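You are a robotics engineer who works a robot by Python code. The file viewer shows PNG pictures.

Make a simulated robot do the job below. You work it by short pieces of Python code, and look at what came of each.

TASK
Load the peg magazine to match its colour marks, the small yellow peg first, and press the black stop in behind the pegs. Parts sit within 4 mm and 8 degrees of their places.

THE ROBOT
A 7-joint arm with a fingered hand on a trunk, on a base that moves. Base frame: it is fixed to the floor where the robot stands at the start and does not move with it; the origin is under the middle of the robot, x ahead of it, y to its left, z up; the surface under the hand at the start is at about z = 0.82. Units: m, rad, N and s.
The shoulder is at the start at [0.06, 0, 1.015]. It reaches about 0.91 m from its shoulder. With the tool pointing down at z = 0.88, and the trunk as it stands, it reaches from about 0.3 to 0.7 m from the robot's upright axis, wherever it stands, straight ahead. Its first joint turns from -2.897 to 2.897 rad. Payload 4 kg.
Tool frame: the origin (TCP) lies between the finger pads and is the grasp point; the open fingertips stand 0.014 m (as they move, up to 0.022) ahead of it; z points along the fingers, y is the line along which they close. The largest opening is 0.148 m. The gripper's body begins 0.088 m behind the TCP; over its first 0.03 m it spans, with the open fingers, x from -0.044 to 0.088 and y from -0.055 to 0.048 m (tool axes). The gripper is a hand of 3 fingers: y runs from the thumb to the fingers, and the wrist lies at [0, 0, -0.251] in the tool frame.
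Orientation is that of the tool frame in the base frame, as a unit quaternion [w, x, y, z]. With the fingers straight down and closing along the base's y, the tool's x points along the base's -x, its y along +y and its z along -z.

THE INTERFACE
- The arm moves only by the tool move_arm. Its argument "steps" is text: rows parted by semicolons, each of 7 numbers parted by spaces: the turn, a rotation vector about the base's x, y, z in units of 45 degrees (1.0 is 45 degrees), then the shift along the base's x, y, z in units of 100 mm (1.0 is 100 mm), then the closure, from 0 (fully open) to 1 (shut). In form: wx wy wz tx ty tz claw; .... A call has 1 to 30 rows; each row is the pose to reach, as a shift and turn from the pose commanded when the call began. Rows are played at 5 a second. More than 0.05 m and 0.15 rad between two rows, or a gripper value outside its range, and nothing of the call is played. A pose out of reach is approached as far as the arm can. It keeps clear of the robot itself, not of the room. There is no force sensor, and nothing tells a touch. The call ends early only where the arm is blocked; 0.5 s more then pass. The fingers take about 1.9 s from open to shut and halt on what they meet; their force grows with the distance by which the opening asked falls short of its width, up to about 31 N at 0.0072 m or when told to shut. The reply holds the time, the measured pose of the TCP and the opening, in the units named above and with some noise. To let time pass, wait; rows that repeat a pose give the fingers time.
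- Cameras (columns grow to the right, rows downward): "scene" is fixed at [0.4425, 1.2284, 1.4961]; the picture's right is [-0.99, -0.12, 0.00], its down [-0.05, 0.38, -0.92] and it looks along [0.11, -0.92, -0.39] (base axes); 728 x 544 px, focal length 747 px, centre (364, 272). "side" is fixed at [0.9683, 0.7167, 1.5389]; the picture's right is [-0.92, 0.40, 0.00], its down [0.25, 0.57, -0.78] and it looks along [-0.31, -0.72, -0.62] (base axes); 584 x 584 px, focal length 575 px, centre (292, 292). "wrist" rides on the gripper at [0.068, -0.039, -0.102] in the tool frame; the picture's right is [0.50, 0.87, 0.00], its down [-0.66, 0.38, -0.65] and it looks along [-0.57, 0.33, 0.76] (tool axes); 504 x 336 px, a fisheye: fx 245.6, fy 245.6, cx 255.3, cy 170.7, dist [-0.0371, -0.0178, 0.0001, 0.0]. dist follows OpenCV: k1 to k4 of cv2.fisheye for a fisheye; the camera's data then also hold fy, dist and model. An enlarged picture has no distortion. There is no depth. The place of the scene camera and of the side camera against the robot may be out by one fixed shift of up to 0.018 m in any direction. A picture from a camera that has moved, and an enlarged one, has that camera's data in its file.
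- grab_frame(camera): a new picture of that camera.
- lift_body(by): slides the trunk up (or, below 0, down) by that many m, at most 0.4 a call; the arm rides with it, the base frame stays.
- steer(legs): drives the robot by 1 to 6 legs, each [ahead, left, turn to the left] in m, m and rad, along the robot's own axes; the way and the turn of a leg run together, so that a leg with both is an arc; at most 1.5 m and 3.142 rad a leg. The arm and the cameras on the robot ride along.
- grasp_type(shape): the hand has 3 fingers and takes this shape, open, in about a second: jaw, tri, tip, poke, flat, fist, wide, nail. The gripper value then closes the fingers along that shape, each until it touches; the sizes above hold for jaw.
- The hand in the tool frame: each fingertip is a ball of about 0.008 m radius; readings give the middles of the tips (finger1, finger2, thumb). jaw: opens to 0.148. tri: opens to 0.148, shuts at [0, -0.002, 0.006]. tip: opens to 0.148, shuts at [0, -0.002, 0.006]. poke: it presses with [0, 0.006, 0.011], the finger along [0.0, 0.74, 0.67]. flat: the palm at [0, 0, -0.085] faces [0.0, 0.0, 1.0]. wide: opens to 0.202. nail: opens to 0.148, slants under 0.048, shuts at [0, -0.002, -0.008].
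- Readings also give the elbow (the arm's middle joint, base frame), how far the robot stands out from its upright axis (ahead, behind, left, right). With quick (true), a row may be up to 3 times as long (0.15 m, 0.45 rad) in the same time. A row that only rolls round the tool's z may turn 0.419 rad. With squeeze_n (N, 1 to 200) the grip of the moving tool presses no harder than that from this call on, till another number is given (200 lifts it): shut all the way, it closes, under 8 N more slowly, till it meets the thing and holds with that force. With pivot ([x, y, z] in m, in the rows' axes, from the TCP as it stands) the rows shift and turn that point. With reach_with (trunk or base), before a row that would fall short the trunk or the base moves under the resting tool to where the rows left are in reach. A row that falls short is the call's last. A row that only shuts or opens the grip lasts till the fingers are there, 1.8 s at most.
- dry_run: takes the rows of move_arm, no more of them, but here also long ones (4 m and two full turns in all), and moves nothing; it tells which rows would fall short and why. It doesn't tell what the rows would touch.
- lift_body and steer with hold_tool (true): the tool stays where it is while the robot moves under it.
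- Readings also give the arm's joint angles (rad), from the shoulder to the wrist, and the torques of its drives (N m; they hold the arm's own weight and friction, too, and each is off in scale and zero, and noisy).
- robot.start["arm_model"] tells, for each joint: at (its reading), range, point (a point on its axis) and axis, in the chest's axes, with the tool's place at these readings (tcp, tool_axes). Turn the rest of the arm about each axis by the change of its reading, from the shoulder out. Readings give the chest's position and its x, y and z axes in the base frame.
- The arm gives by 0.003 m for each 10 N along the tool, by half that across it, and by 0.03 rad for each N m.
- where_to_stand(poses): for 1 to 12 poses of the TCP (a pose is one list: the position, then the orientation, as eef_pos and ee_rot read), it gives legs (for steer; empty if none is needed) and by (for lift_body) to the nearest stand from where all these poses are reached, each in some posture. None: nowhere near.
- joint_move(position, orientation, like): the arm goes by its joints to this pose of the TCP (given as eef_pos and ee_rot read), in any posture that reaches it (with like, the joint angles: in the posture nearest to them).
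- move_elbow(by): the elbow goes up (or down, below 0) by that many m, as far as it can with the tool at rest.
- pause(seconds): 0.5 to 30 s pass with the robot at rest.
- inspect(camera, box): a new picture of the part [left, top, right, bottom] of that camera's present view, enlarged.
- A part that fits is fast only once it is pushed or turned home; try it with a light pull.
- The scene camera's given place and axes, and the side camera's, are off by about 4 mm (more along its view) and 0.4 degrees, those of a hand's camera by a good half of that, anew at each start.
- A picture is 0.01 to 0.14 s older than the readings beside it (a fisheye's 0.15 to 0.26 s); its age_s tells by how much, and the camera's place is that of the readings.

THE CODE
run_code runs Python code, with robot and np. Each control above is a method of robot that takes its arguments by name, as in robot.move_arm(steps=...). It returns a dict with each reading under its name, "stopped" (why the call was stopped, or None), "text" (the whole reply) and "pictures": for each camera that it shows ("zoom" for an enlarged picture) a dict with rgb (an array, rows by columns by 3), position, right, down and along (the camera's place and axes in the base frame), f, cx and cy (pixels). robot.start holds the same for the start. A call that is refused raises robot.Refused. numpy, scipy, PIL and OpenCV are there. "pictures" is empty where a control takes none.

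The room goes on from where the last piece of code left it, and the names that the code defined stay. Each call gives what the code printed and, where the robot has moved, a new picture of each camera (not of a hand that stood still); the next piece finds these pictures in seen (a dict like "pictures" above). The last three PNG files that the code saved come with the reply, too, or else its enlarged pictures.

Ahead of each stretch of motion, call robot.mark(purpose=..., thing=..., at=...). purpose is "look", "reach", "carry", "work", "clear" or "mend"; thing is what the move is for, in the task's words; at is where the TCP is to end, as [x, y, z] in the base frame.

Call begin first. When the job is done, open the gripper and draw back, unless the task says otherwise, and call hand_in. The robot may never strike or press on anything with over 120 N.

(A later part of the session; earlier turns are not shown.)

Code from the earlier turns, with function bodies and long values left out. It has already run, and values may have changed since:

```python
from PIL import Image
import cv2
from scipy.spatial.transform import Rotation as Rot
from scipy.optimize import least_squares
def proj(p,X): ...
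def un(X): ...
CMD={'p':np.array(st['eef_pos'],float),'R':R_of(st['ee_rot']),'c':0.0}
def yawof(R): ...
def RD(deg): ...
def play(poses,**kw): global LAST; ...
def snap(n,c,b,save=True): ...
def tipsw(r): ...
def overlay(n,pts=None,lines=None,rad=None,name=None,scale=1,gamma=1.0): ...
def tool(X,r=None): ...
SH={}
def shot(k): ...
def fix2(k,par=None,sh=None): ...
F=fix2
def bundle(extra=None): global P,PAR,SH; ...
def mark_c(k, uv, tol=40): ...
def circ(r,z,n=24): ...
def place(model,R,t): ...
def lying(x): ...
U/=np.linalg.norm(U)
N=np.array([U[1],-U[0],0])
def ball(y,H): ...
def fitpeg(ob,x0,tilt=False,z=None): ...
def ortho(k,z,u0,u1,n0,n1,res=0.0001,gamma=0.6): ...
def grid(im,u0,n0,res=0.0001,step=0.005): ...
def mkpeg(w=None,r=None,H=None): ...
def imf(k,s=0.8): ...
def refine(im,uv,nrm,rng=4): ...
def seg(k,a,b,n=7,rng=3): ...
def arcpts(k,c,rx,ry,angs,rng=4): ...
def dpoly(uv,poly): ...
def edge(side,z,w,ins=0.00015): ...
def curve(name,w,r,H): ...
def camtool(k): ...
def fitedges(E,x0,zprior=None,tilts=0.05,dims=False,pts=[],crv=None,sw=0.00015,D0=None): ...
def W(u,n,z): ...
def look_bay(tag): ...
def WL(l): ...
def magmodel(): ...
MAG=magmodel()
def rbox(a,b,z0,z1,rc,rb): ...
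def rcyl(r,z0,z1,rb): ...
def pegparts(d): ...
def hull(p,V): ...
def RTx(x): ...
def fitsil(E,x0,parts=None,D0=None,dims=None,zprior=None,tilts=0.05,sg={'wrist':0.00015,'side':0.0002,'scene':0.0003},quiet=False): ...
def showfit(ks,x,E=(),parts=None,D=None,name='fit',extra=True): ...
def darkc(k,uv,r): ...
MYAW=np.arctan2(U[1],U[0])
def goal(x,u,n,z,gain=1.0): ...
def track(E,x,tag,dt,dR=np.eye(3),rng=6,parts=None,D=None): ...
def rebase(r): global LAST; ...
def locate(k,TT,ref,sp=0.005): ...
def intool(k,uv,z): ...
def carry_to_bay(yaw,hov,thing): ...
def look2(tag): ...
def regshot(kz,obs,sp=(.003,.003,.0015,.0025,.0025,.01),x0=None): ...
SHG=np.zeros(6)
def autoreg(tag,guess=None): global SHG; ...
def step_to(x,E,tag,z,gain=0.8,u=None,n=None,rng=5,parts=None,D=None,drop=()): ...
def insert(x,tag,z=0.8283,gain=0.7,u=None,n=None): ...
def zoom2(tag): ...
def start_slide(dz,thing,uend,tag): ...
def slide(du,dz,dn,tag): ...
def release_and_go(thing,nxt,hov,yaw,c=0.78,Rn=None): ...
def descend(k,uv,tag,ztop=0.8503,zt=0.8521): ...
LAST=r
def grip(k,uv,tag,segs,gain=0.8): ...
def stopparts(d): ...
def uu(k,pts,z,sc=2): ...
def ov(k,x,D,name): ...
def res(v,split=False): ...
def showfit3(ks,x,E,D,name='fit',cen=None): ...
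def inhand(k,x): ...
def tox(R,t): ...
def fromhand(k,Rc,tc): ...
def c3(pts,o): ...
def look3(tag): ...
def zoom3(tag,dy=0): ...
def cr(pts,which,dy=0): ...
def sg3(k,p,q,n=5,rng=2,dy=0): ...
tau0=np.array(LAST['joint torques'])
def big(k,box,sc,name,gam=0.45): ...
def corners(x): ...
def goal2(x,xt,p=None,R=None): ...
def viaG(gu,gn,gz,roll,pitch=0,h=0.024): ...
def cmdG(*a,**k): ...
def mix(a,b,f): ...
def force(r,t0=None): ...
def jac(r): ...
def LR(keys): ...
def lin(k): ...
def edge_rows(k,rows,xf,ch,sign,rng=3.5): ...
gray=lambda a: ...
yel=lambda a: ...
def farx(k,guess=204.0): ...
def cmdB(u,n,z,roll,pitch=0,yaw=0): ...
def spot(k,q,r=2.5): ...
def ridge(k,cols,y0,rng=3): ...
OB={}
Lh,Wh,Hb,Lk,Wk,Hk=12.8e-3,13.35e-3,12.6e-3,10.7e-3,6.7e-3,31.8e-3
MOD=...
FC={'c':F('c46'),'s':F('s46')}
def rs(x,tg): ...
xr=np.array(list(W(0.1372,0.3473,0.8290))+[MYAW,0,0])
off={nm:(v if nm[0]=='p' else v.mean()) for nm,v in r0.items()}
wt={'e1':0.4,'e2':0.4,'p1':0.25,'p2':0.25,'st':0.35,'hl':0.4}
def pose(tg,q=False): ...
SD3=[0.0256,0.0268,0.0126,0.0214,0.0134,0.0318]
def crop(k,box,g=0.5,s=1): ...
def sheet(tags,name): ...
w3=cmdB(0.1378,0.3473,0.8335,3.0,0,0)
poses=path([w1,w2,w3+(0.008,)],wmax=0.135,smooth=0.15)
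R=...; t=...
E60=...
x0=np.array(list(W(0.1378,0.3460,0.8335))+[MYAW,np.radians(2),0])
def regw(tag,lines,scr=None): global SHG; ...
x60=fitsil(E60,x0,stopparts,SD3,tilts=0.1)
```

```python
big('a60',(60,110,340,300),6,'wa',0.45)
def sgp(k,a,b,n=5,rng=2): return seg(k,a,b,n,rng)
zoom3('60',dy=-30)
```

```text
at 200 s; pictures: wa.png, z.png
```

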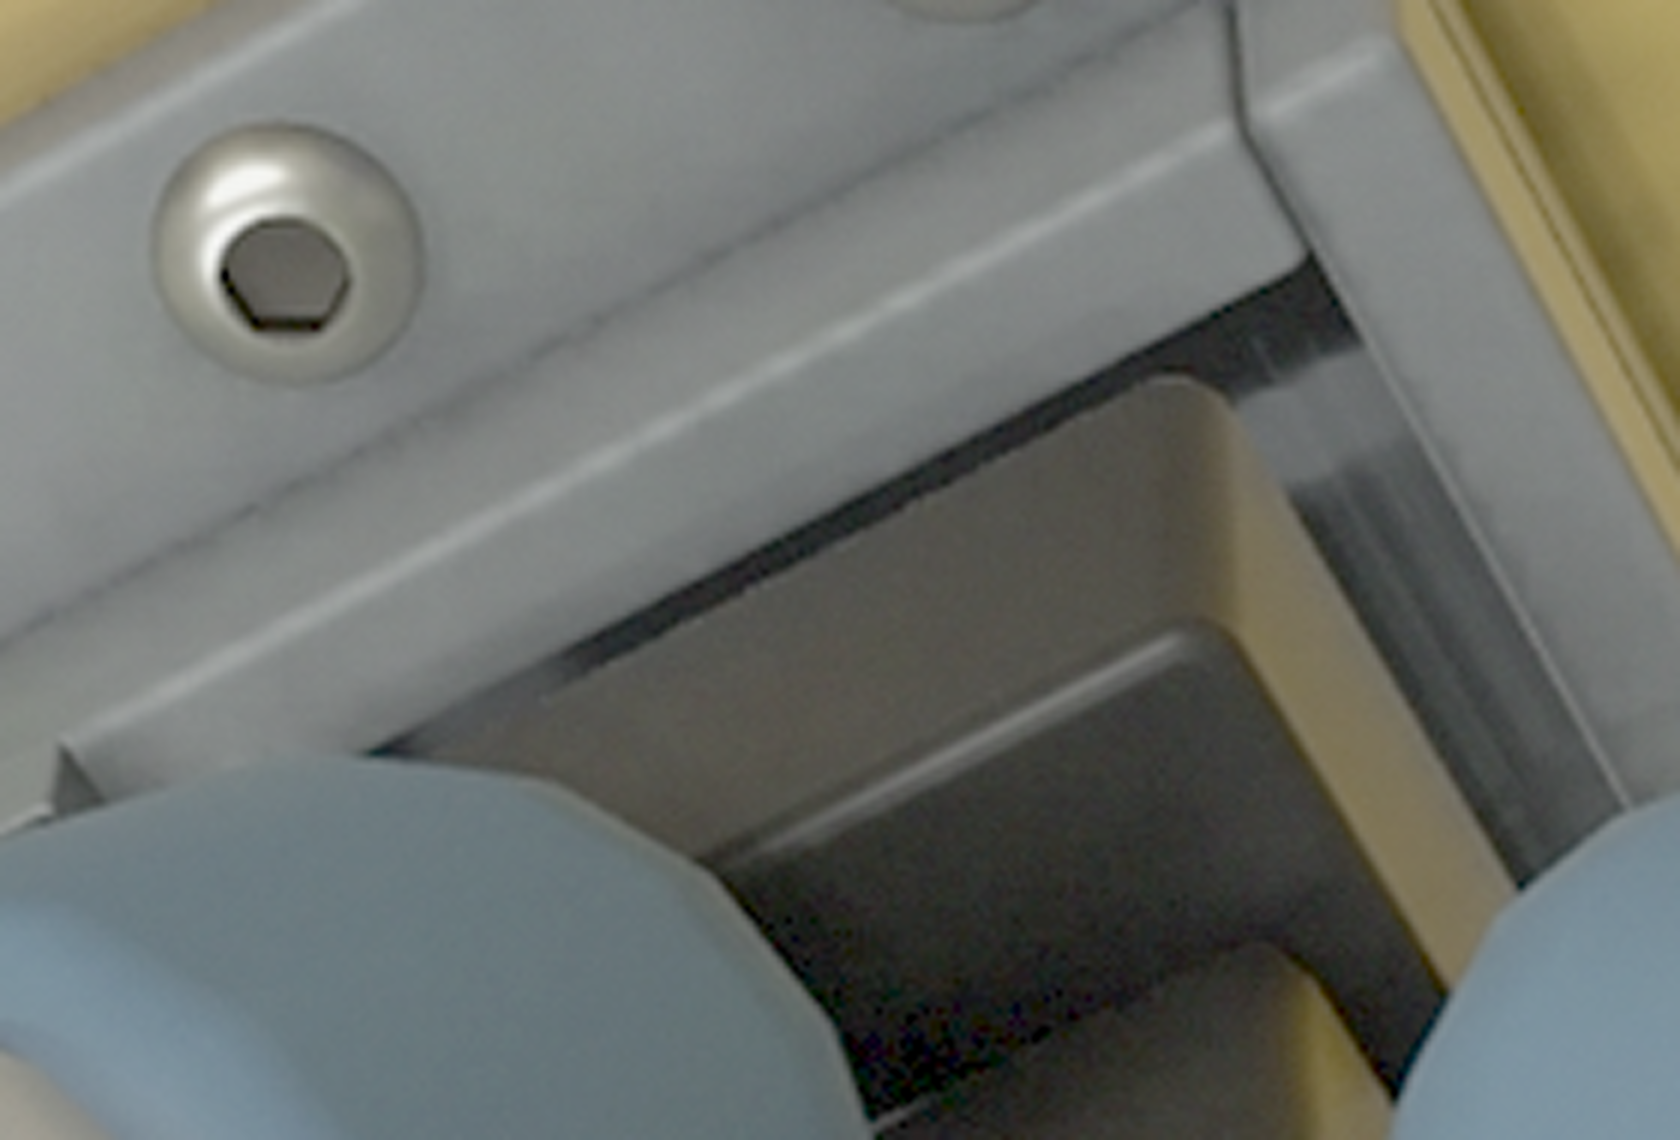

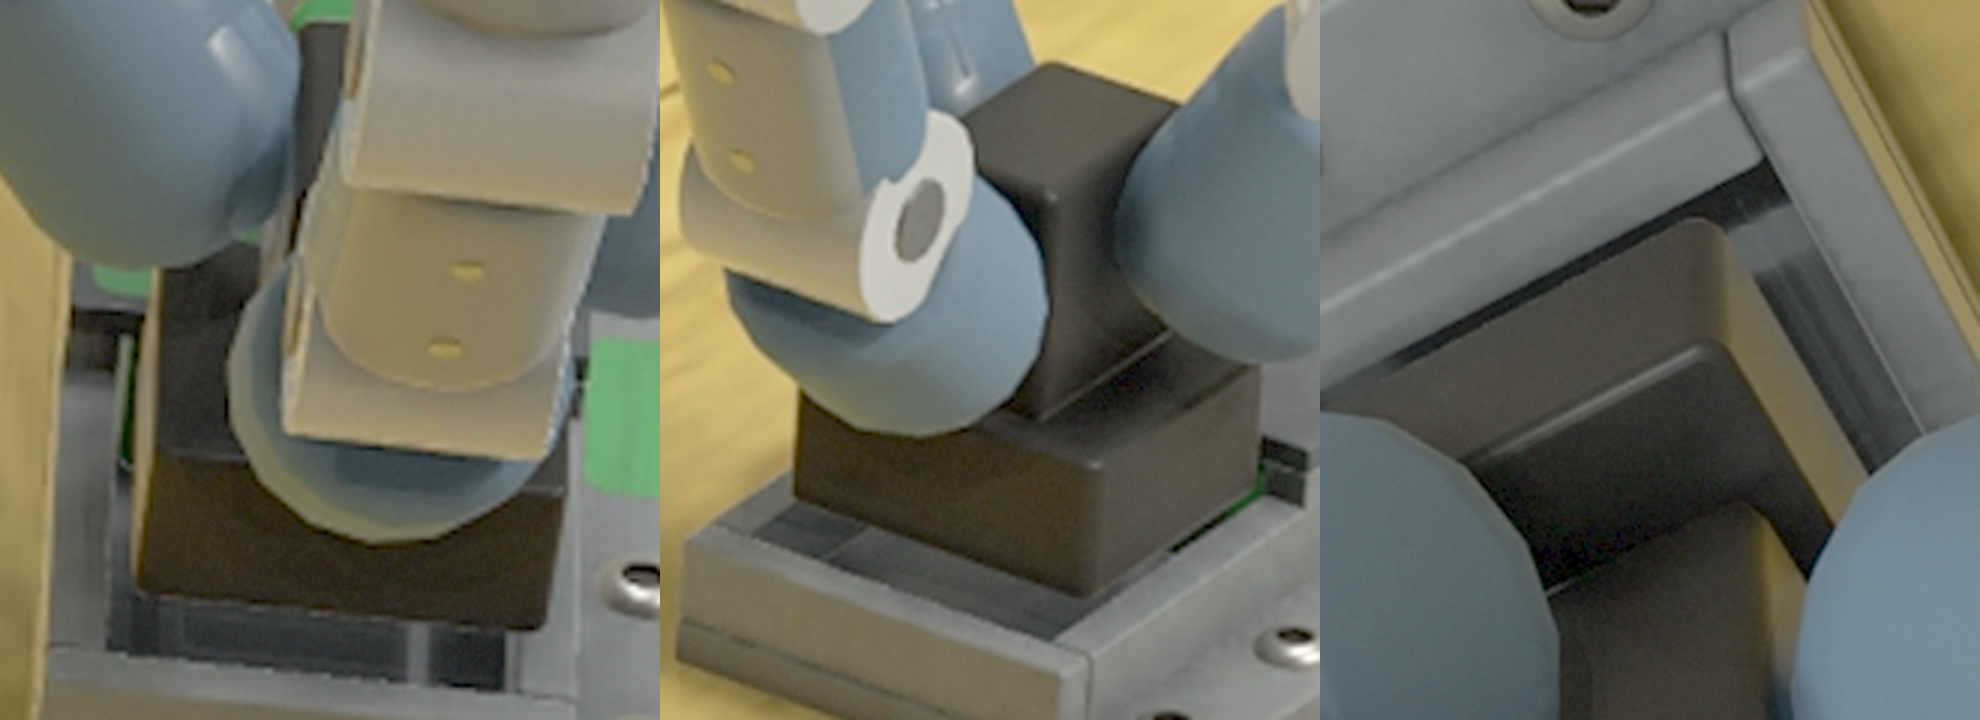

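```python
def w6(k,p,q,n=5,rng=1.2):
    f=lambda v:(60+(v[0]+0.5)/6-0.5,110+(v[1]+0.5)/6-0.5);return seg(k,f(p),f(q),n,rng)
regw('60',[('in_near',w6('a60',(600,632),(1280,275))),('in_end',w6('a60',(1320,270),(1600,765),4))])
E60=E60[:7]+[('a60','b',w6('a60',(620,662),(1120,392))),('a60','b',w6('a60',(1260,450),(1500,855))),
('c60','s',sg3('c60',(975,103),(1035,70),dy=-30)),('c60','s',sg3('c60',(1070,65),(1165,97),dy=-30)),('s60','s',sg3('s60',(308,23),(345,26),3,dy=-30))]
x60=fitsil(E60,x0,stopparts,SD3,tilts=0.1)
x60c=fitsil(E60,x0,stopparts,SD3,dims=0.0005,tilts=0.1)
showfit3(['s60','c60','a60'],x60,E60,SD3)
```

```text
reg [  0.28  -1.12  -0.37   2.47  -3.79 -12.63] res [ 1.4 -1.4  1.5 -3.8 -1.6 -1.3 -0.8 -0.   0.5 -2.3 -1.6 -0.8 -0.4]
un mm [137.3913 346.3257 833.5805] yaw-mag 0.63 tilt about u,n [-1.2629  0.1254] dims [] rms 1.56
  res [('c60', 'b', 0.33, 0.04), ('c60', 'b', -0.21, 0.15), ('c60', 'b', -0.06, 0.1), ('c60', 'b', -0.32, 0.32), ('s60', 'b', -0.03, 0.1), ('s60', 'b', -0.27, 0.08), ('s60', 'b', 0.33, 0.23), ('a60', 'b', 0.57, 0.08), ('a60', 'b', 0.07, 0.03), ('c60', 's', 0.24, 0.04), ('c60', 's', 0.35, 0.05), ('s60', 's', 0.33, 0.11)]
un mm [137.0585 346.2934 833.7624] yaw-mag 1.51 tilt about u,n [-1.394  -0.2317] dims [26.3848 26.2269 12.6    21.0854 13.4828 31.1857] rms 1.13
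  res [('c60', 'b', 0.05, 0.05), ('c60', 'b', -0.18, 0.15), ('c60', 'b', -0.11, 0.05), ('c60', 'b', -0.53, 0.36), ('s60', 'b', -0.05, 0.08), ('s60', 'b', -0.34, 0.09), ('s60', 'b', 0.0, 0.16), ('a60', 'b', 0.34, 0.16), ('a60', 'b', 0.04, 0.09), ('c60', 's', -0.03, 0.07), ('c60', 's', 0.01, 0.04), ('s60', 's', 0.05, 0.04)]
at 200 s; pictures: fit.png
```

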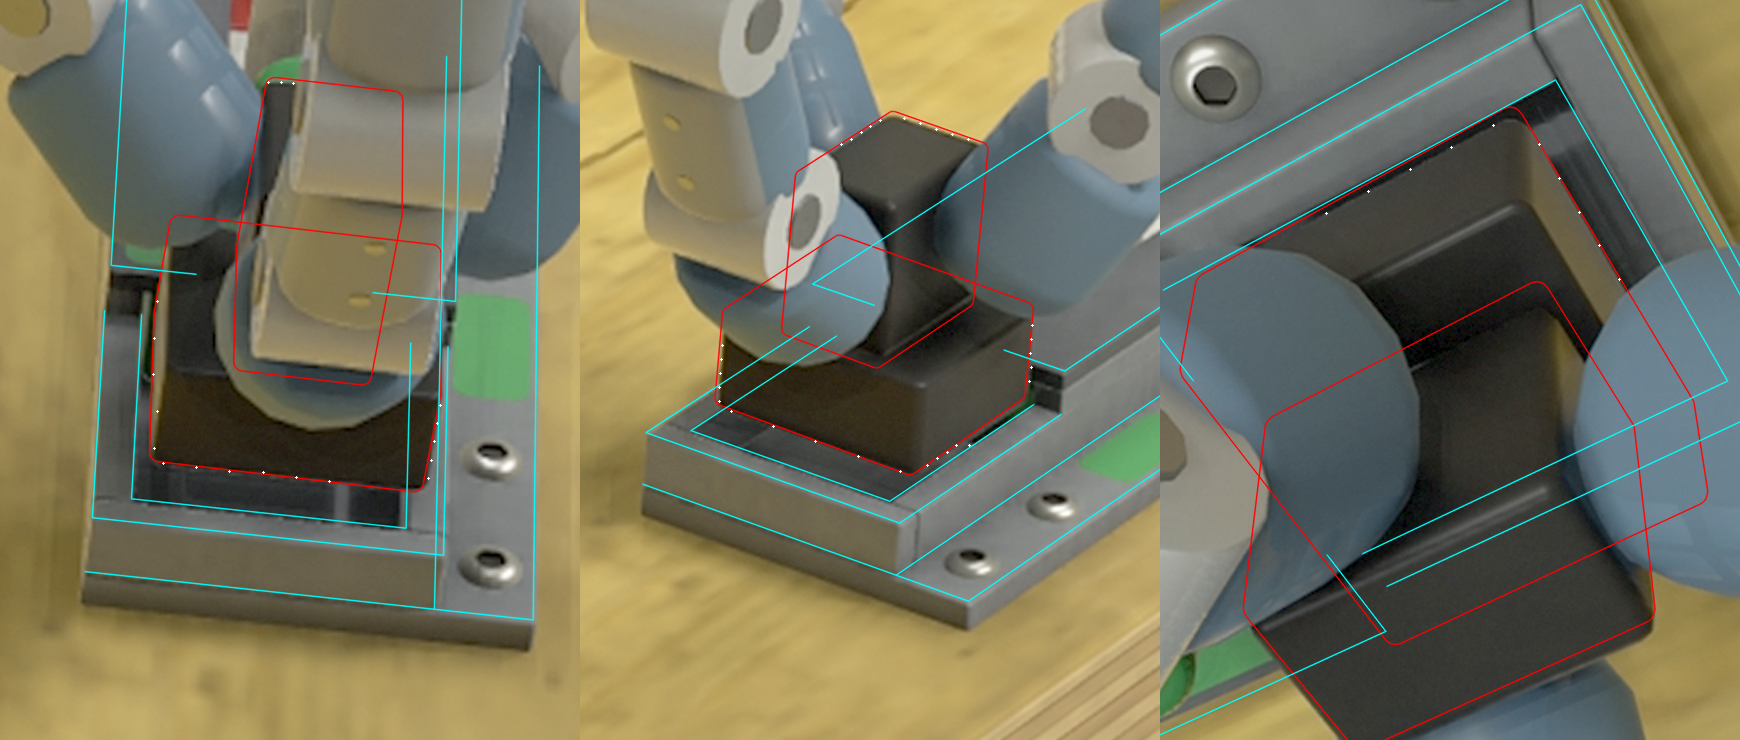

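```python
xa=np.array(list(W(0.1374,0.3460,0.8332))+[MYAW+np.radians(1.2),np.radians(-0.4),np.radians(2.0)])
BASE=(xa,CMD['p'].copy(),CMD['R'].copy())
TB=np.array([0,-0.0145,0.0055])
def cmdT(du,dn,dz,roll,pitch=0,yaw=-3.2):
    R=Rot.from_rotvec(np.radians(roll)*U+np.radians(pitch)*N).as_matrix()@RD(yaw)
    return (W(0.1330+du/1000,0.3337+dn/1000,0.8507+dz/1000)-R@TB,R,1)
wa=cmdB(0.1376,0.3468,0.8303,3,0.5,0);wb=cmdB(0.1376,0.3482,0.8285,3,0.5,0);wc=cmdT(0,1.8,-4.5,-2)
for w in (wa,wb,wc,cmdT(0,0,0,0)): print(np.round(un(w[0])*1000,1),'%.1f'%yawof(w[1]),np.round([w[1][:,2]@U,w[1][:,2]@N],3))
cur=(CMD['p'],CMD['R'],1)
poses=[mix(cur,wa,0.6),wa,mix(wa,wb,0.6),wb]+[mix(wb,wc,f) for f in (0.2,0.45,0.7,0.9,1,1)]
robot.mark(purpose='work',thing='black stop',at=[float(v) for v in wc[0]+[0,0,0.003]])
r=play(poses,squeeze_n=4)
force(LAST,tau0);print([np.round(un(t),4) for t in tipsw(LAST)])
look3('61');zoom3('61')
```

```text
[142.8 349.3 863.3] -3.1 [-0.026 -0.029]
[142.8 350.7 861.5] -3.1 [-0.026 -0.029]
[140.3 347.9 852.1] -3.2 [-0.     0.035]
[140.3 346.3 856.2] -3.2 [0. 0.]
t 201.6 stopped None pos [ 0.3664 -0.0725  0.853 ] un [0.14   0.3463 0.853 ] err mm [-1.4553  0.6934  0.8652] yaw -3.23 z [ 0.0221 -0.0176 -0.9996] w 0.0154
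 tips [[0.0132, 0.0065, 0.0063], [-0.0122, 0.0063, 0.0041], [-0.0003, -0.015, 0.0062]] 
 q [0.78, 0.962, -0.658, 1.672, 0.82, 0.796, -2.351] tau [-1.43, -14.7, -0.24, -4.62, 0.89, -0.38, -0.07] chest [0.43, 0.4475, 1.1441] robot [0.431, 0.4444, -0.574]
force on tool u,n,z [ 3.4 -4.2  8.1] fk [0.1422 0.3438 0.8538]
[array([0.1547, 0.3455, 0.8466]), array([0.1326, 0.3579, 0.8492]), array([0.1323, 0.3336, 0.8465])]
at 202 s; pictures: scene, wrist, side, a61.png, s61.png, z.png
```

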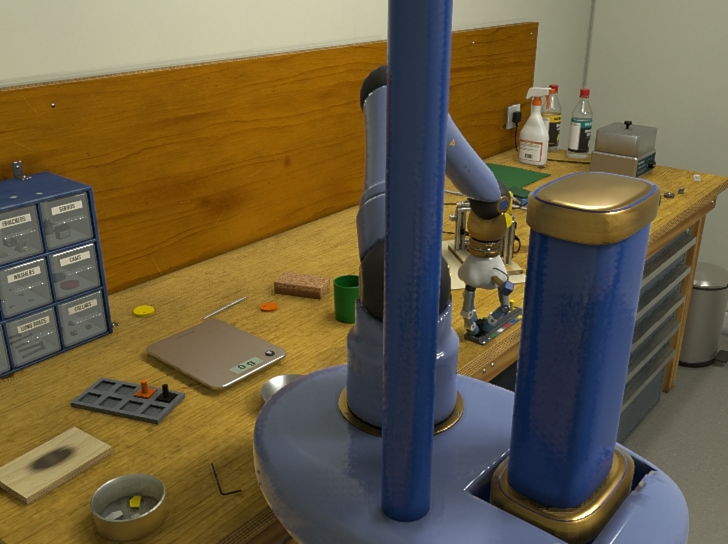

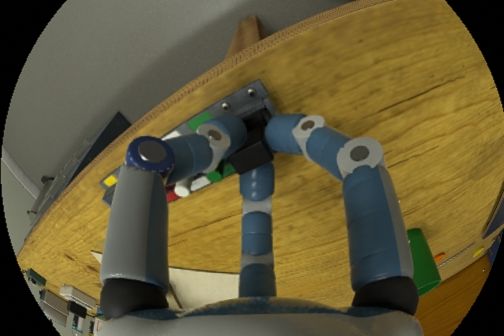

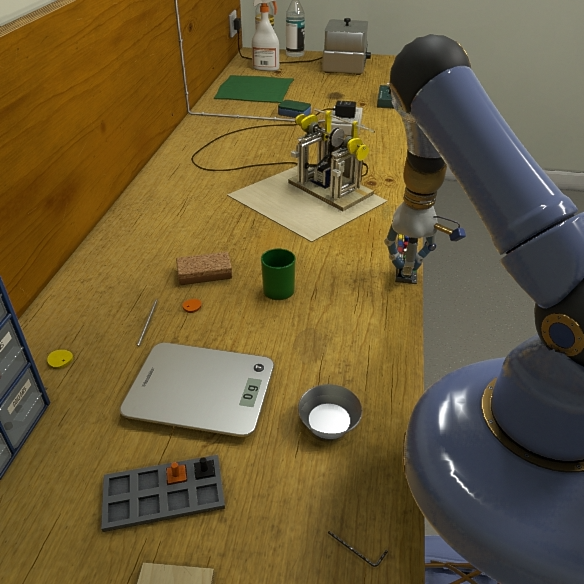

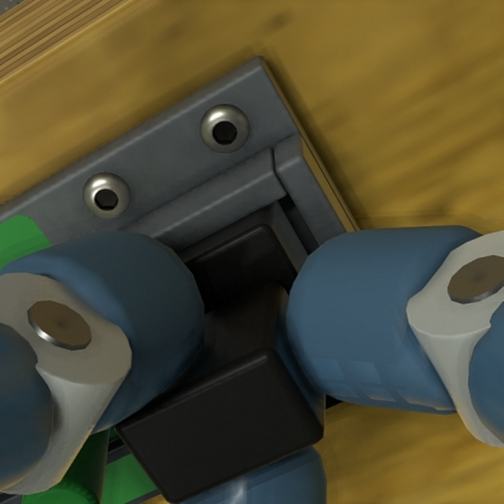

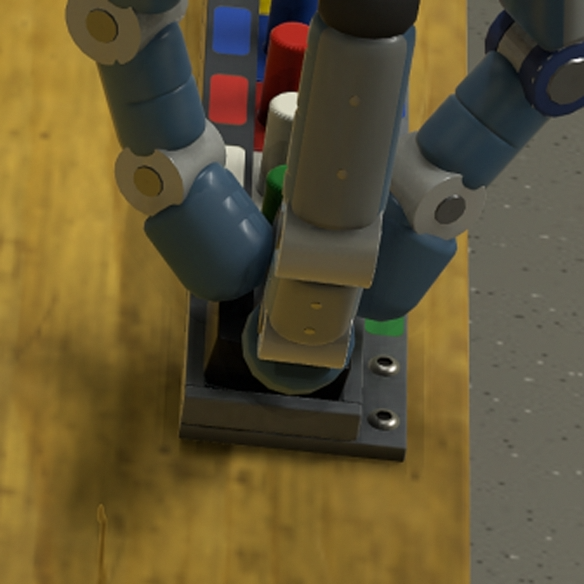

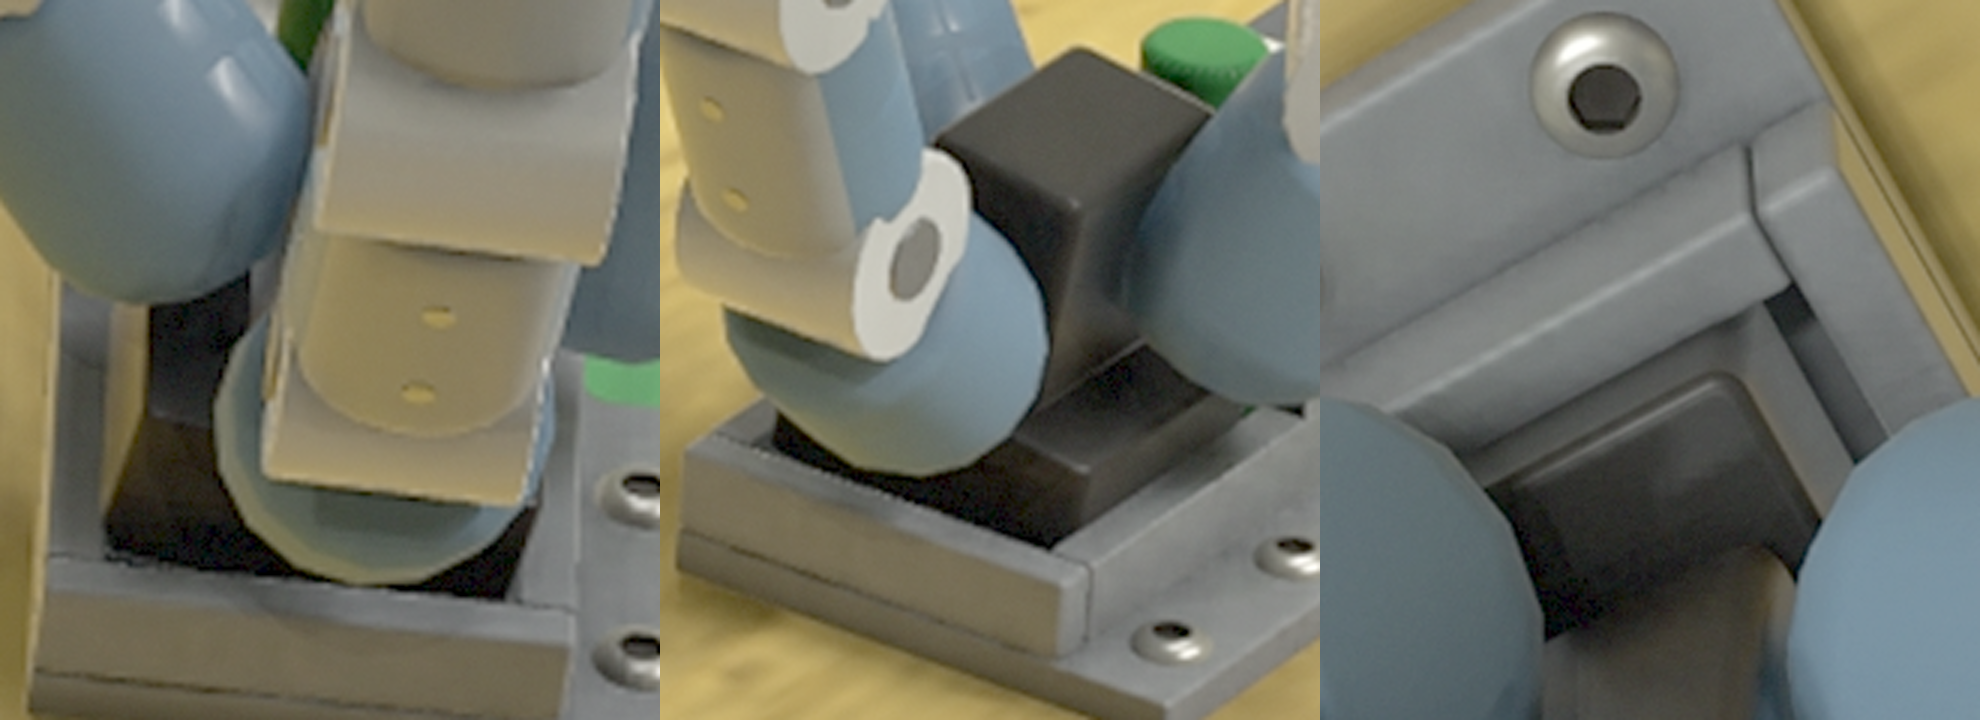

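```python
def track3(tg,p1,p2,apex,q=True):
    c,s='c'+tg,'s'+tg
    o={'p1':spot(c,cr([p1],'c')[0]),'p2':spot(c,cr([p2],'c')[0])}
    ax,ay=apex
    o['e1']=sg3(c,(ax-105,ay+74),(ax-25,ay+14),6,2.5);o['e2']=sg3(c,(ax+22,ay+6),(ax+65,ay+25),6,2.5)
    OB[tg]=o
    def rs_(x):
        R,t=RTx(x);out=[]
        for nm,ob in o.items():
            cm,X=MOD[nm];qq=proj(FC[cm],np.array(X)@R.T+t)
            if len(qq)==1: v=ob-qq[0]
            else:
                d=qq[1]-qq[0];d/=np.linalg.norm(d);v=(ob-qq[0])@np.array([-d[1],d[0]])
            out.append((v-np.mean(off[nm],axis=0) if len(qq)>1 else v-off[nm])/wt[nm])
        for nm,ob in extra.get(tg,{}).items():
            cm,X=MOD[nm];qq=proj(FC[cm],np.array(X)@R.T+t);d=qq[1]-qq[0];d/=np.linalg.norm(d)
            out.append(((ob-qq[0])@np.array([-d[1],d[0]])-np.mean(off[nm]))/wt[nm])
        out.append([(x[3]-MYAW)/np.radians(0.4)]);return np.concatenate(out)
    s_=least_squares(rs_,xr,x_scale=[.001]*3+[.03]*3);x=s_.x;R,t=RTx(x);cc=un(t+R@[0,0,0.002])*1000
    cz=[(t+R@np.array([sx*Lh,sy*Wh,0]))[2]*1000 for sy in (-1,1) for sx in (-1,1)]
    print(tg,'u %.2f n(at rim) %.2f'%(cc[0],cc[1]),'yaw %.2f roll %.2f pitch %.2f'%(np.degrees(x[3]-MYAW),*np.degrees(x[4:6])),'far z f/r %.2f %.2f near %.2f %.2f'%tuple(cz),'rms %.2f'%np.sqrt(np.mean(s_.fun**2)));return x
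extra={'61':{'st':sg3('s61',(151,320),(148,400),12,2),'hl':ridge('s61',[222,224,226,228,230],339)}}
print(off)
for tg in ['31','39','40','36','38','41','42','45','46','47','48','49','50','51']: pose(tg)
x61=track3('61',(1073,203),(1083,468),(1078,47))
R,t=RTx(x61);print('tips in stop frame (eef)',np.round((tipsw(LAST)-t)@R*1000,1))
J,tcp=jac(LAST);print('fk',np.round((tipsw(LAST)+tcp-np.array(LAST['eef_pos'])-t)@R*1000,1));print(LAST['chest axes'])
```

```text
{'e1': np.float64(-1.4367658933237726), 'e2': np.float64(-0.14065363591024285), 'p1': array([2.5988, 0.6822]), 'p2': array([2.7131, 2.7412]), 'st': np.float64(2.83193801691432), 'hl': np.float64(0.9354326523830242)}
31 u 137.92 n(at rim) 347.95 yaw 0.46 roll -1.55 pitch -0.66 far z f/r 829.93 829.63 near 829.21 828.91 rms 0.27
39 u 138.21 n(at rim) 347.48 yaw 0.02 roll -2.54 pitch 0.83 far z f/r 829.26 829.63 near 828.08 828.45 rms 0.46
40 u 138.51 n(at rim) 347.39 yaw -0.29 roll -4.51 pitch 1.13 far z f/r 830.27 830.79 near 828.18 828.69 rms 0.75
36 u 137.86 n(at rim) 347.46 yaw -0.17 roll -4.64 pitch 0.01 far z f/r 829.26 829.27 near 827.10 827.11 rms 0.45
38 u 137.79 n(at rim) 347.50 yaw -0.04 roll -4.95 pitch 0.22 far z f/r 829.10 829.20 near 826.79 826.89 rms 0.49
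41 u 138.11 n(at rim) 347.52 yaw -0.06 roll -4.26 pitch 0.16 far z f/r 829.11 829.18 near 827.12 827.20 rms 0.40
42 u 138.11 n(at rim) 347.61 yaw 0.09 roll -5.63 pitch 0.25 far z f/r 829.26 829.37 near 826.64 826.75 rms 0.58
45 u 137.38 n(at rim) 347.18 yaw 0.08 roll -0.59 pitch -0.83 far z f/r 830.47 830.09 near 830.19 829.82 rms 0.33
46 u 137.21 n(at rim) 347.32 yaw 0.07 roll -0.04 pitch -0.01 far z f/r 829.02 829.01 near 829.00 828.99 rms 0.26
47 u 137.33 n(at rim) 347.46 yaw 0.02 roll -2.31 pitch 0.12 far z f/r 829.04 829.09 near 827.96 828.01 rms 0.39
48 u 138.63 n(at rim) 346.52 yaw 1.36 roll 4.42 pitch 1.29 far z f/r 827.61 828.23 near 829.65 830.27 rms 0.75
49 u 139.07 n(at rim) 347.11 yaw 0.21 roll 2.90 pitch 0.72 far z f/r 827.97 828.30 near 829.32 829.65 rms 0.68
50 u 138.81 n(at rim) 347.19 yaw 0.28 roll 2.44 pitch 0.34 far z f/r 828.01 828.17 near 829.15 829.30 rms 0.66
51 u 138.78 n(at rim) 347.20 yaw 0.32 roll 2.51 pitch 0.31 far z f/r 827.95 828.10 near 829.12 829.27 rms 0.75
Traceback (most recent call last):
  File "code174", line 25, in <module>
    x61=track3('61',(1073,203),(1083,468),(1078,47))
  File "code174", line 19, in track3
    s_=least_squares(rs_,xr,x_scale=[.001]*3+[.03]*3);x=s_.x;R,t=RTx(x);cc=un(t+R@[0,0,0.002])*1000
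  File "code174", line 14, in rs_
    out.append((v-np.mean(off[nm],axis=0) if len(qq)>1 else v-off[nm])/wt[nm])
                  ~~~~~~~^^^^^^^^^^^^^^^^
numpy.exceptions.AxisError: axis 0 is out of bounds for array of dimension 0
at 202 s; pictures: none, as the robot has not moved
```

```python
def track3(tg,p1,p2,apex,ex={}):
    c,s='c'+tg,'s'+tg
    o={'p1':spot(c,cr([p1],'c')[0]),'p2':spot(c,cr([p2],'c')[0])}
    ax,ay=apex
    o['e1']=sg3(c,(ax-105,ay+74),(ax-25,ay+14),6,2.5);o['e2']=sg3(c,(ax+22,ay+6),(ax+65,ay+25),6,2.5)
    o.update(ex);OB[tg]=o
    def rs_(x):
        R,t=RTx(x);out=[]
        for nm,ob in o.items():
            cm,X=MOD[nm];qq=proj(FC[cm],np.array(X)@R.T+t)
            if len(qq)==1: v=ob-qq[0]
            else:
                d=qq[1]-qq[0];d/=np.linalg.norm(d);v=(ob-qq[0])@np.array([-d[1],d[0]])
            out.append((v-off[nm])/wt[nm])
        out.append([(x[3]-MYAW)/np.radians(0.4)]);return np.concatenate(out)
    s_=least_squares(rs_,xr,x_scale=[.001]*3+[.03]*3);x=s_.x;R,t=RTx(x);cc=un(t+R@[0,0,0.002])*1000
    cz=[(t+R@np.array([sx*Lh,sy*Wh,0]))[2]*1000 for sy in (-1,1) for sx in (-1,1)]
    print(tg,'u %.2f n(at rim) %.2f'%(cc[0],cc[1]),'yaw %.2f roll %.2f pitch %.2f'%(np.degrees(x[3]-MYAW),*np.degrees(x[4:6])),'far z f/r %.2f %.2f near %.2f %.2f'%tuple(cz),'rms %.2f'%np.sqrt(np.mean(s_.fun**2)))
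    im=[]
    for k,box in ((s,(170,200,390,440)),(c,(140,220,360,460))):
        a=big(k,box,3,None,0.5).copy()
        for nm,ob in o.items():
            if MOD[nm][0]==k[0]:
                for q in np.atleast_2d(ob): cv2.circle(a,(int(round((q[0]-box[0]+.5)*3-.5)),int(round((q[1]-box[1]+.5)*3-.5))),1,(255,0,0),-1)
        im.append(a)
    Image.fromarray(np.hstack(im)).save('tr.png');return x
x61=track3('61',(1073,203),(1083,468),(1078,47),extra['61'])
R,t=RTx(x61);print('tips in stop frame (eef)',np.round((tipsw(LAST)-t)@R*1000,1))
J,tcp=jac(LAST);print('fk',np.round((tipsw(LAST)+tcp-np.array(LAST['eef_pos'])-t)@R*1000,1));print(LAST['chest axes'])
```

```text
61 u 137.90 n(at rim) 347.65 yaw -0.34 roll -9.03 pitch 0.16 far z f/r 829.67 829.76 near 825.48 825.57 rms 1.07
tips in stop frame (eef) [[ 16.9  -0.4  19.1]
 [ -5.2 -13.3  19.8]
 [ -5.7  11.2  20.9]]
fk [[ 19.    1.9  20.3]
 [ -3.  -10.9  21. ]
 [ -3.5  13.5  22. ]]
[[0.8403, -0.5421, 0.0005], [0.5421, 0.8403, -0.0007], [-0.0001, 0.0009, 1.0]]
at 202 s; pictures: tr.png
```

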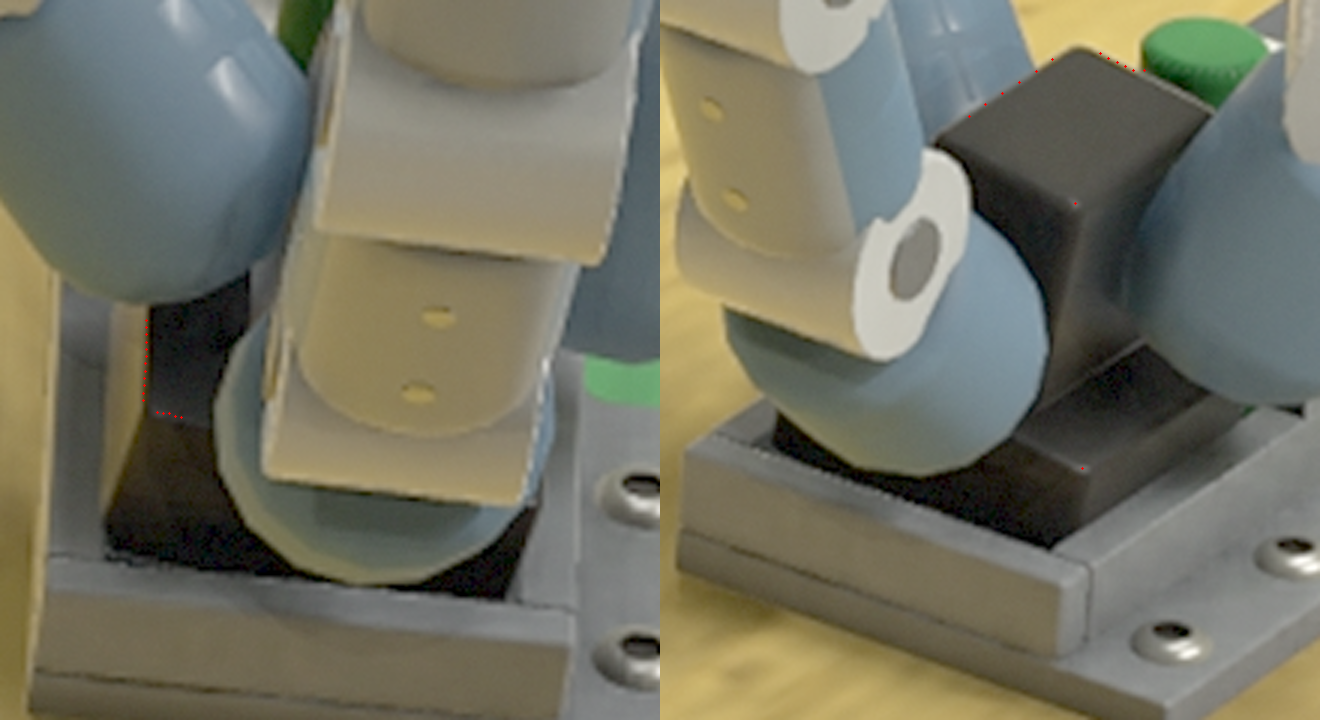

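```python
F2=np.array([-0.0125,0.0066,0.005]);F20=cmdT(0,0,0,0)[0]+RD(-3.2)@F2;print(un(F20))
def cmdF(du,dn,dz,roll,pitch=0,yaw=-3.2):
    R=Rot.from_rotvec(np.radians(roll)*U+np.radians(pitch)*N).as_matrix()@RD(yaw)
    return (F20+(du*U+dn*N+np.array([0,0,dz]))/1000-R@F2,R,1)
cur=(CMD['p'],CMD['R'],1);w=cmdF(-0.3,0,-2.5,5.5)
poses=[mix(cur,w,f) for f in (0.05,0.2,0.45,0.7,0.9,1,1)]
robot.mark(purpose='work',thing='black stop',at=[float(v) for v in w[0]])
r=play(poses,squeeze_n=31)
force(LAST,tau0);print([np.round(un(t),4) for t in tipsw(LAST)])
look3('62');zoom3('62')
```

```text
[0.1327 0.3582 0.8512]
t 203.5 stopped None pos [ 0.3692 -0.0741  0.8552] un [0.1402 0.3495 0.8552] err mm [ 2.401  -1.2396  0.376 ] yaw -2.89 z [-0.0806  0.0501 -0.9955] w 0.0163
 tips [[0.0101, 0.0058, 0.0036], [-0.0107, 0.0083, 0.0038], [0.0007, -0.0133, 0.0038]] 
 q [0.679, 1.023, -0.745, 1.616, 0.744, 0.846, -2.22] tau [2.61, -15.74, -4.98, -2.46, -0.6, -0.48, 0.07] chest [0.4324, 0.4439, 1.1429] robot [0.431, 0.4443, -0.574]
force on tool u,n,z [1.6 5.1 0.7] fk [0.14   0.3503 0.8535]
[array([0.1519, 0.3491, 0.8516]), array([0.1352, 0.3616, 0.8502]), array([0.1341, 0.3373, 0.8526])]
at 203 s; pictures: scene, wrist, side, a62.png, s62.png, z.png
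```

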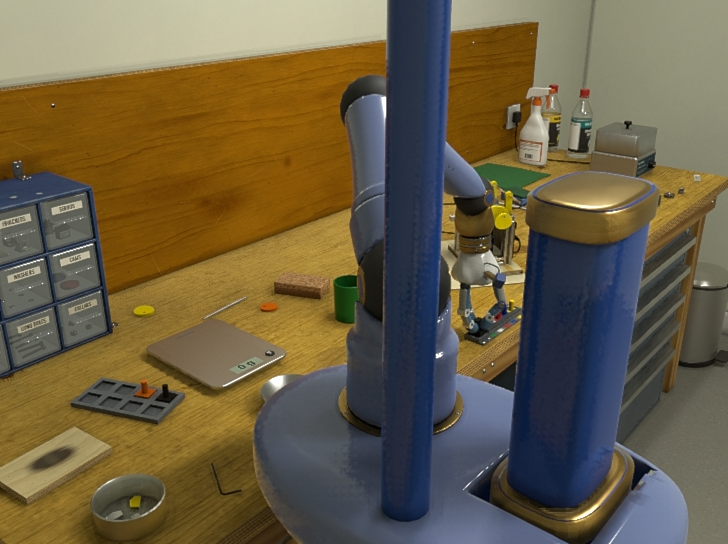

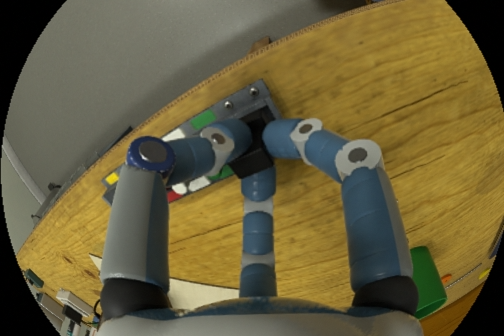

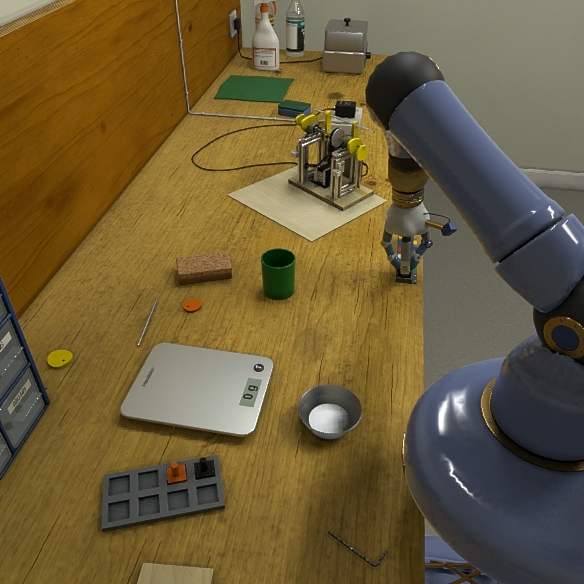

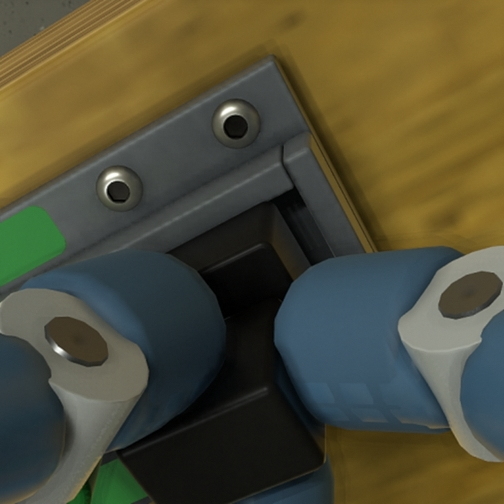

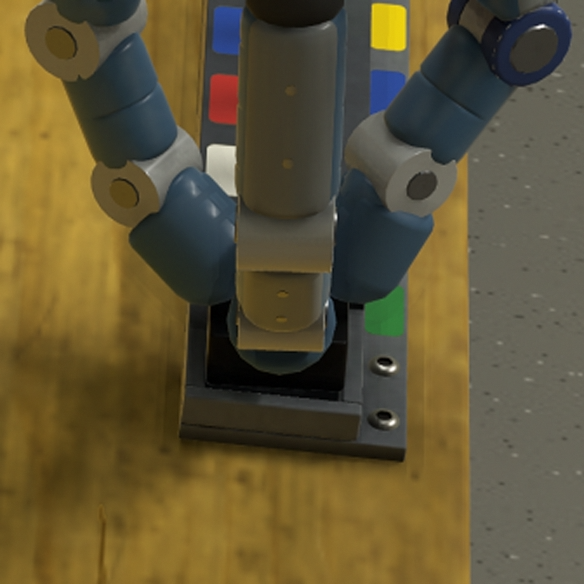

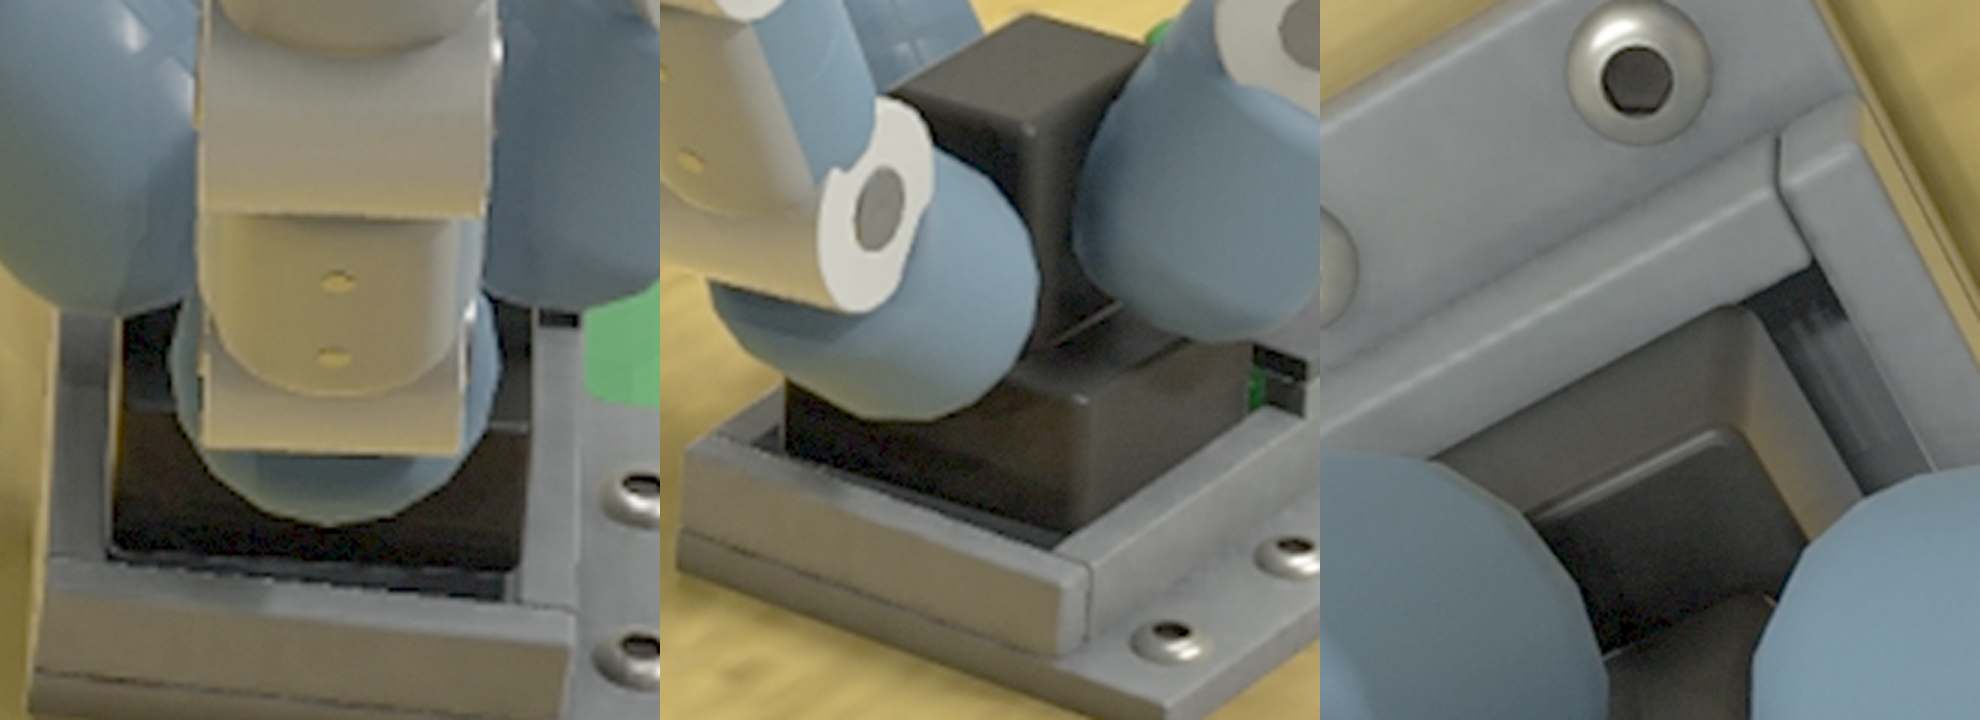

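```python
x62=track3('62',(1028,130),(1081,399),(1031,14),{'hl':ridge('s62',[213,215,217,219,221],335)})
R,t=RTx(x62);print('tips in stop frame (eef)',np.round((tipsw(LAST)-t)@R*1000,1))
E62=[('c62','b',sg3('c62',(785,390),(786,440))),('c62','b',sg3('c62',(1249,350),(1247,410))),('c62','b',sg3('c62',(830,462),(1050,523))),
('s62','b',sg3('s62',(130,552),(490,571),8)),('s62','b',sg3('s62',(530,440),(522,555))),('s62','b',sg3('s62',(118,330),(109,540))),
('c62','s',sg3('c62',(920,80),(1010,22))),('c62','s',sg3('c62',(1050,17),(1130,39)))]
x62b=fitsil(E62,x62,stopparts,SD3,tilts=0.2)
showfit3(['s62','c62'],x62b,E62,SD3)
```

```text
62 u 134.86 n(at rim) 347.68 yaw -0.35 roll 4.11 pitch 2.10 far z f/r 826.45 827.38 near 828.37 829.30 rms 3.87
tips in stop frame (eef) [[ 17.8   0.3  23.1]
 [  1.1 -12.4  23.3]
 [  0.   12.   23.9]]
un mm [136.4116 346.7611 828.6516] yaw-mag -0.26 tilt about u,n [3.7397 4.1757] dims [] rms 0.39
  res [('c62', 'b', 0.0, 0.09), ('c62', 'b', 0.02, 0.13), ('c62', 'b', 0.11, 0.04), ('s62', 'b', -0.0, 0.08), ('s62', 'b', 0.02, 0.02), ('s62', 'b', 0.03, 0.04), ('c62', 's', 0.01, 0.19), ('c62', 's', 0.1, 0.02)]
at 203 s; pictures: tr.png, fit.png
```

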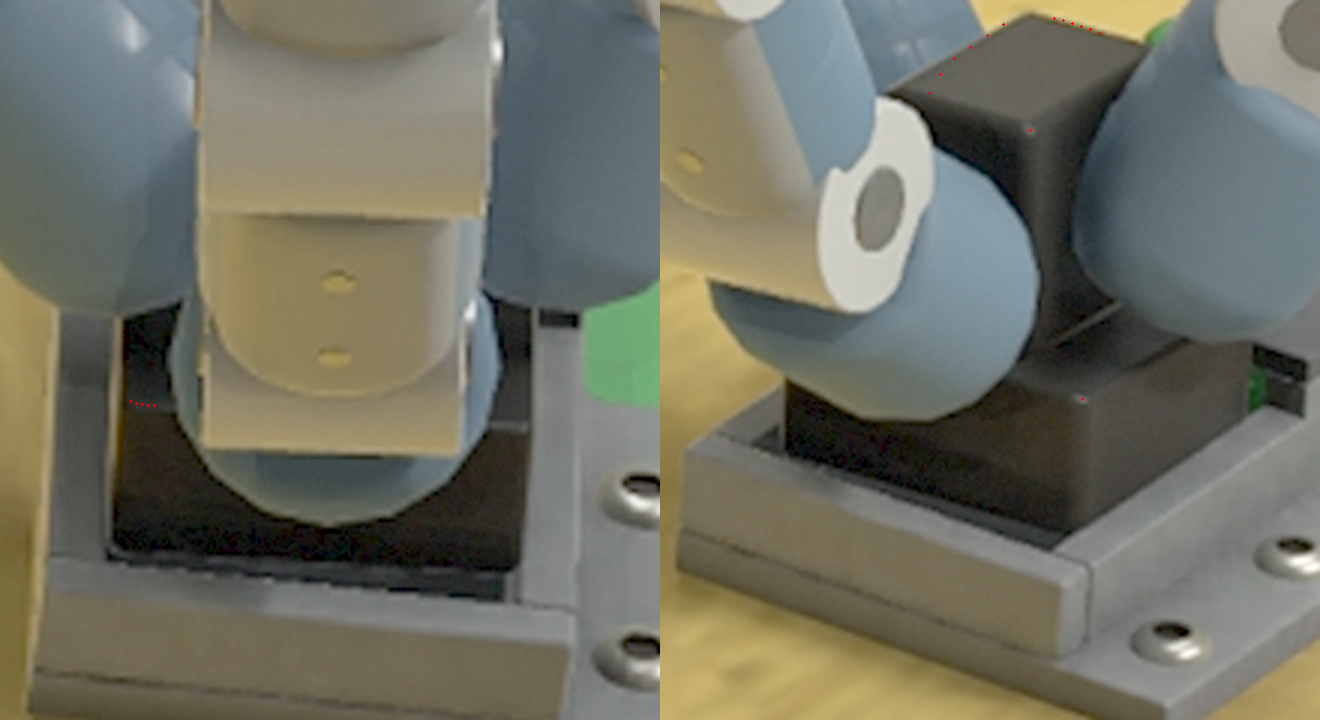

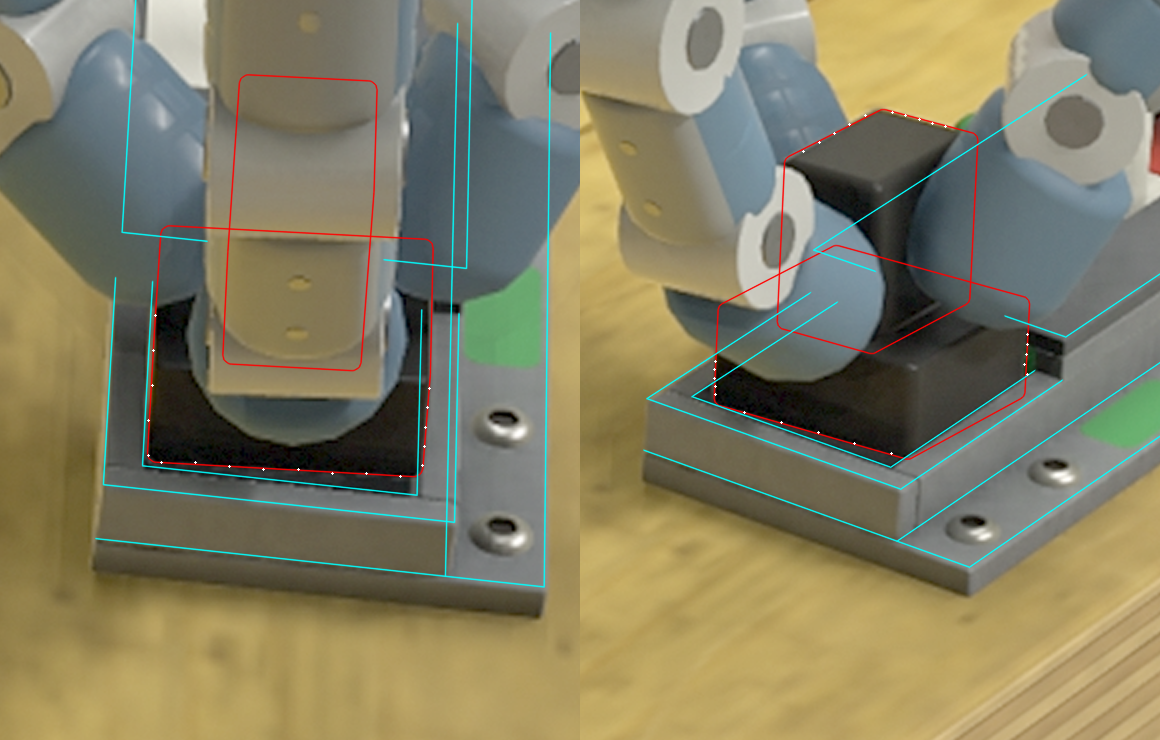

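```python
T0=CMD['p']+CMD['R']@TB;print(un(T0))
def cmdT2(du,dn,dz,roll,pitch=0,yaw=-3.2):
    R=Rot.from_rotvec(np.radians(roll)*U+np.radians(pitch)*N).as_matrix()@RD(yaw)
    return (T0+(du*U+dn*N+np.array([0,0,dz]))/1000-R@TB,R,1)
cur=(CMD['p'],CMD['R'],1);w1=cmdT2(0,5.5,-1.5,1.5,0.7);w=cmdT2(0,7.5,-5.5,-1.5,2)
poses=[mix(cur,w1,0.3),mix(cur,w1,0.7),w1,mix(w1,w,0.5),w,w]
robot.mark(purpose='work',thing='black stop',at=[float(v) for v in W(0.140,0.3465,0.851)])
r=play(poses)
force(LAST,tau0);print([np.round(un(t),4) for t in tipsw(LAST)])
look3('63');zoom3('63')
```

```text
[0.1327 0.3338 0.8506]
t 205.0 stopped None pos [ 0.369  -0.0742  0.8551] un [0.14   0.3494 0.8551] err mm [-3.4437  2.5975  3.9708] yaw -3.17 z [ 0.0245  0.0177 -0.9995] w 0.0172
 tips [[0.0101, 0.0058, 0.0036], [-0.0115, 0.0065, 0.004], [0.0007, -0.0133, 0.0038]] 
 q [0.773, 0.986, -0.674, 1.627, 0.798, 0.85, -2.314] tau [-4.96, -14.72, 2.07, -5.77, 2.01, 0.01, 0.05] chest [0.431, 0.4466, 1.1426] robot [0.4309, 0.4444, -0.576]
force on tool u,n,z [  2.9 -10.1  10. ] fk [0.1408 0.348  0.8532]
[array([0.1518, 0.3494, 0.8518]), array([0.1335, 0.3608, 0.851 ]), array([0.1341, 0.3375, 0.851 ])]
at 205 s; pictures: scene, wrist, side, a63.png, s63.png, z.png
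```

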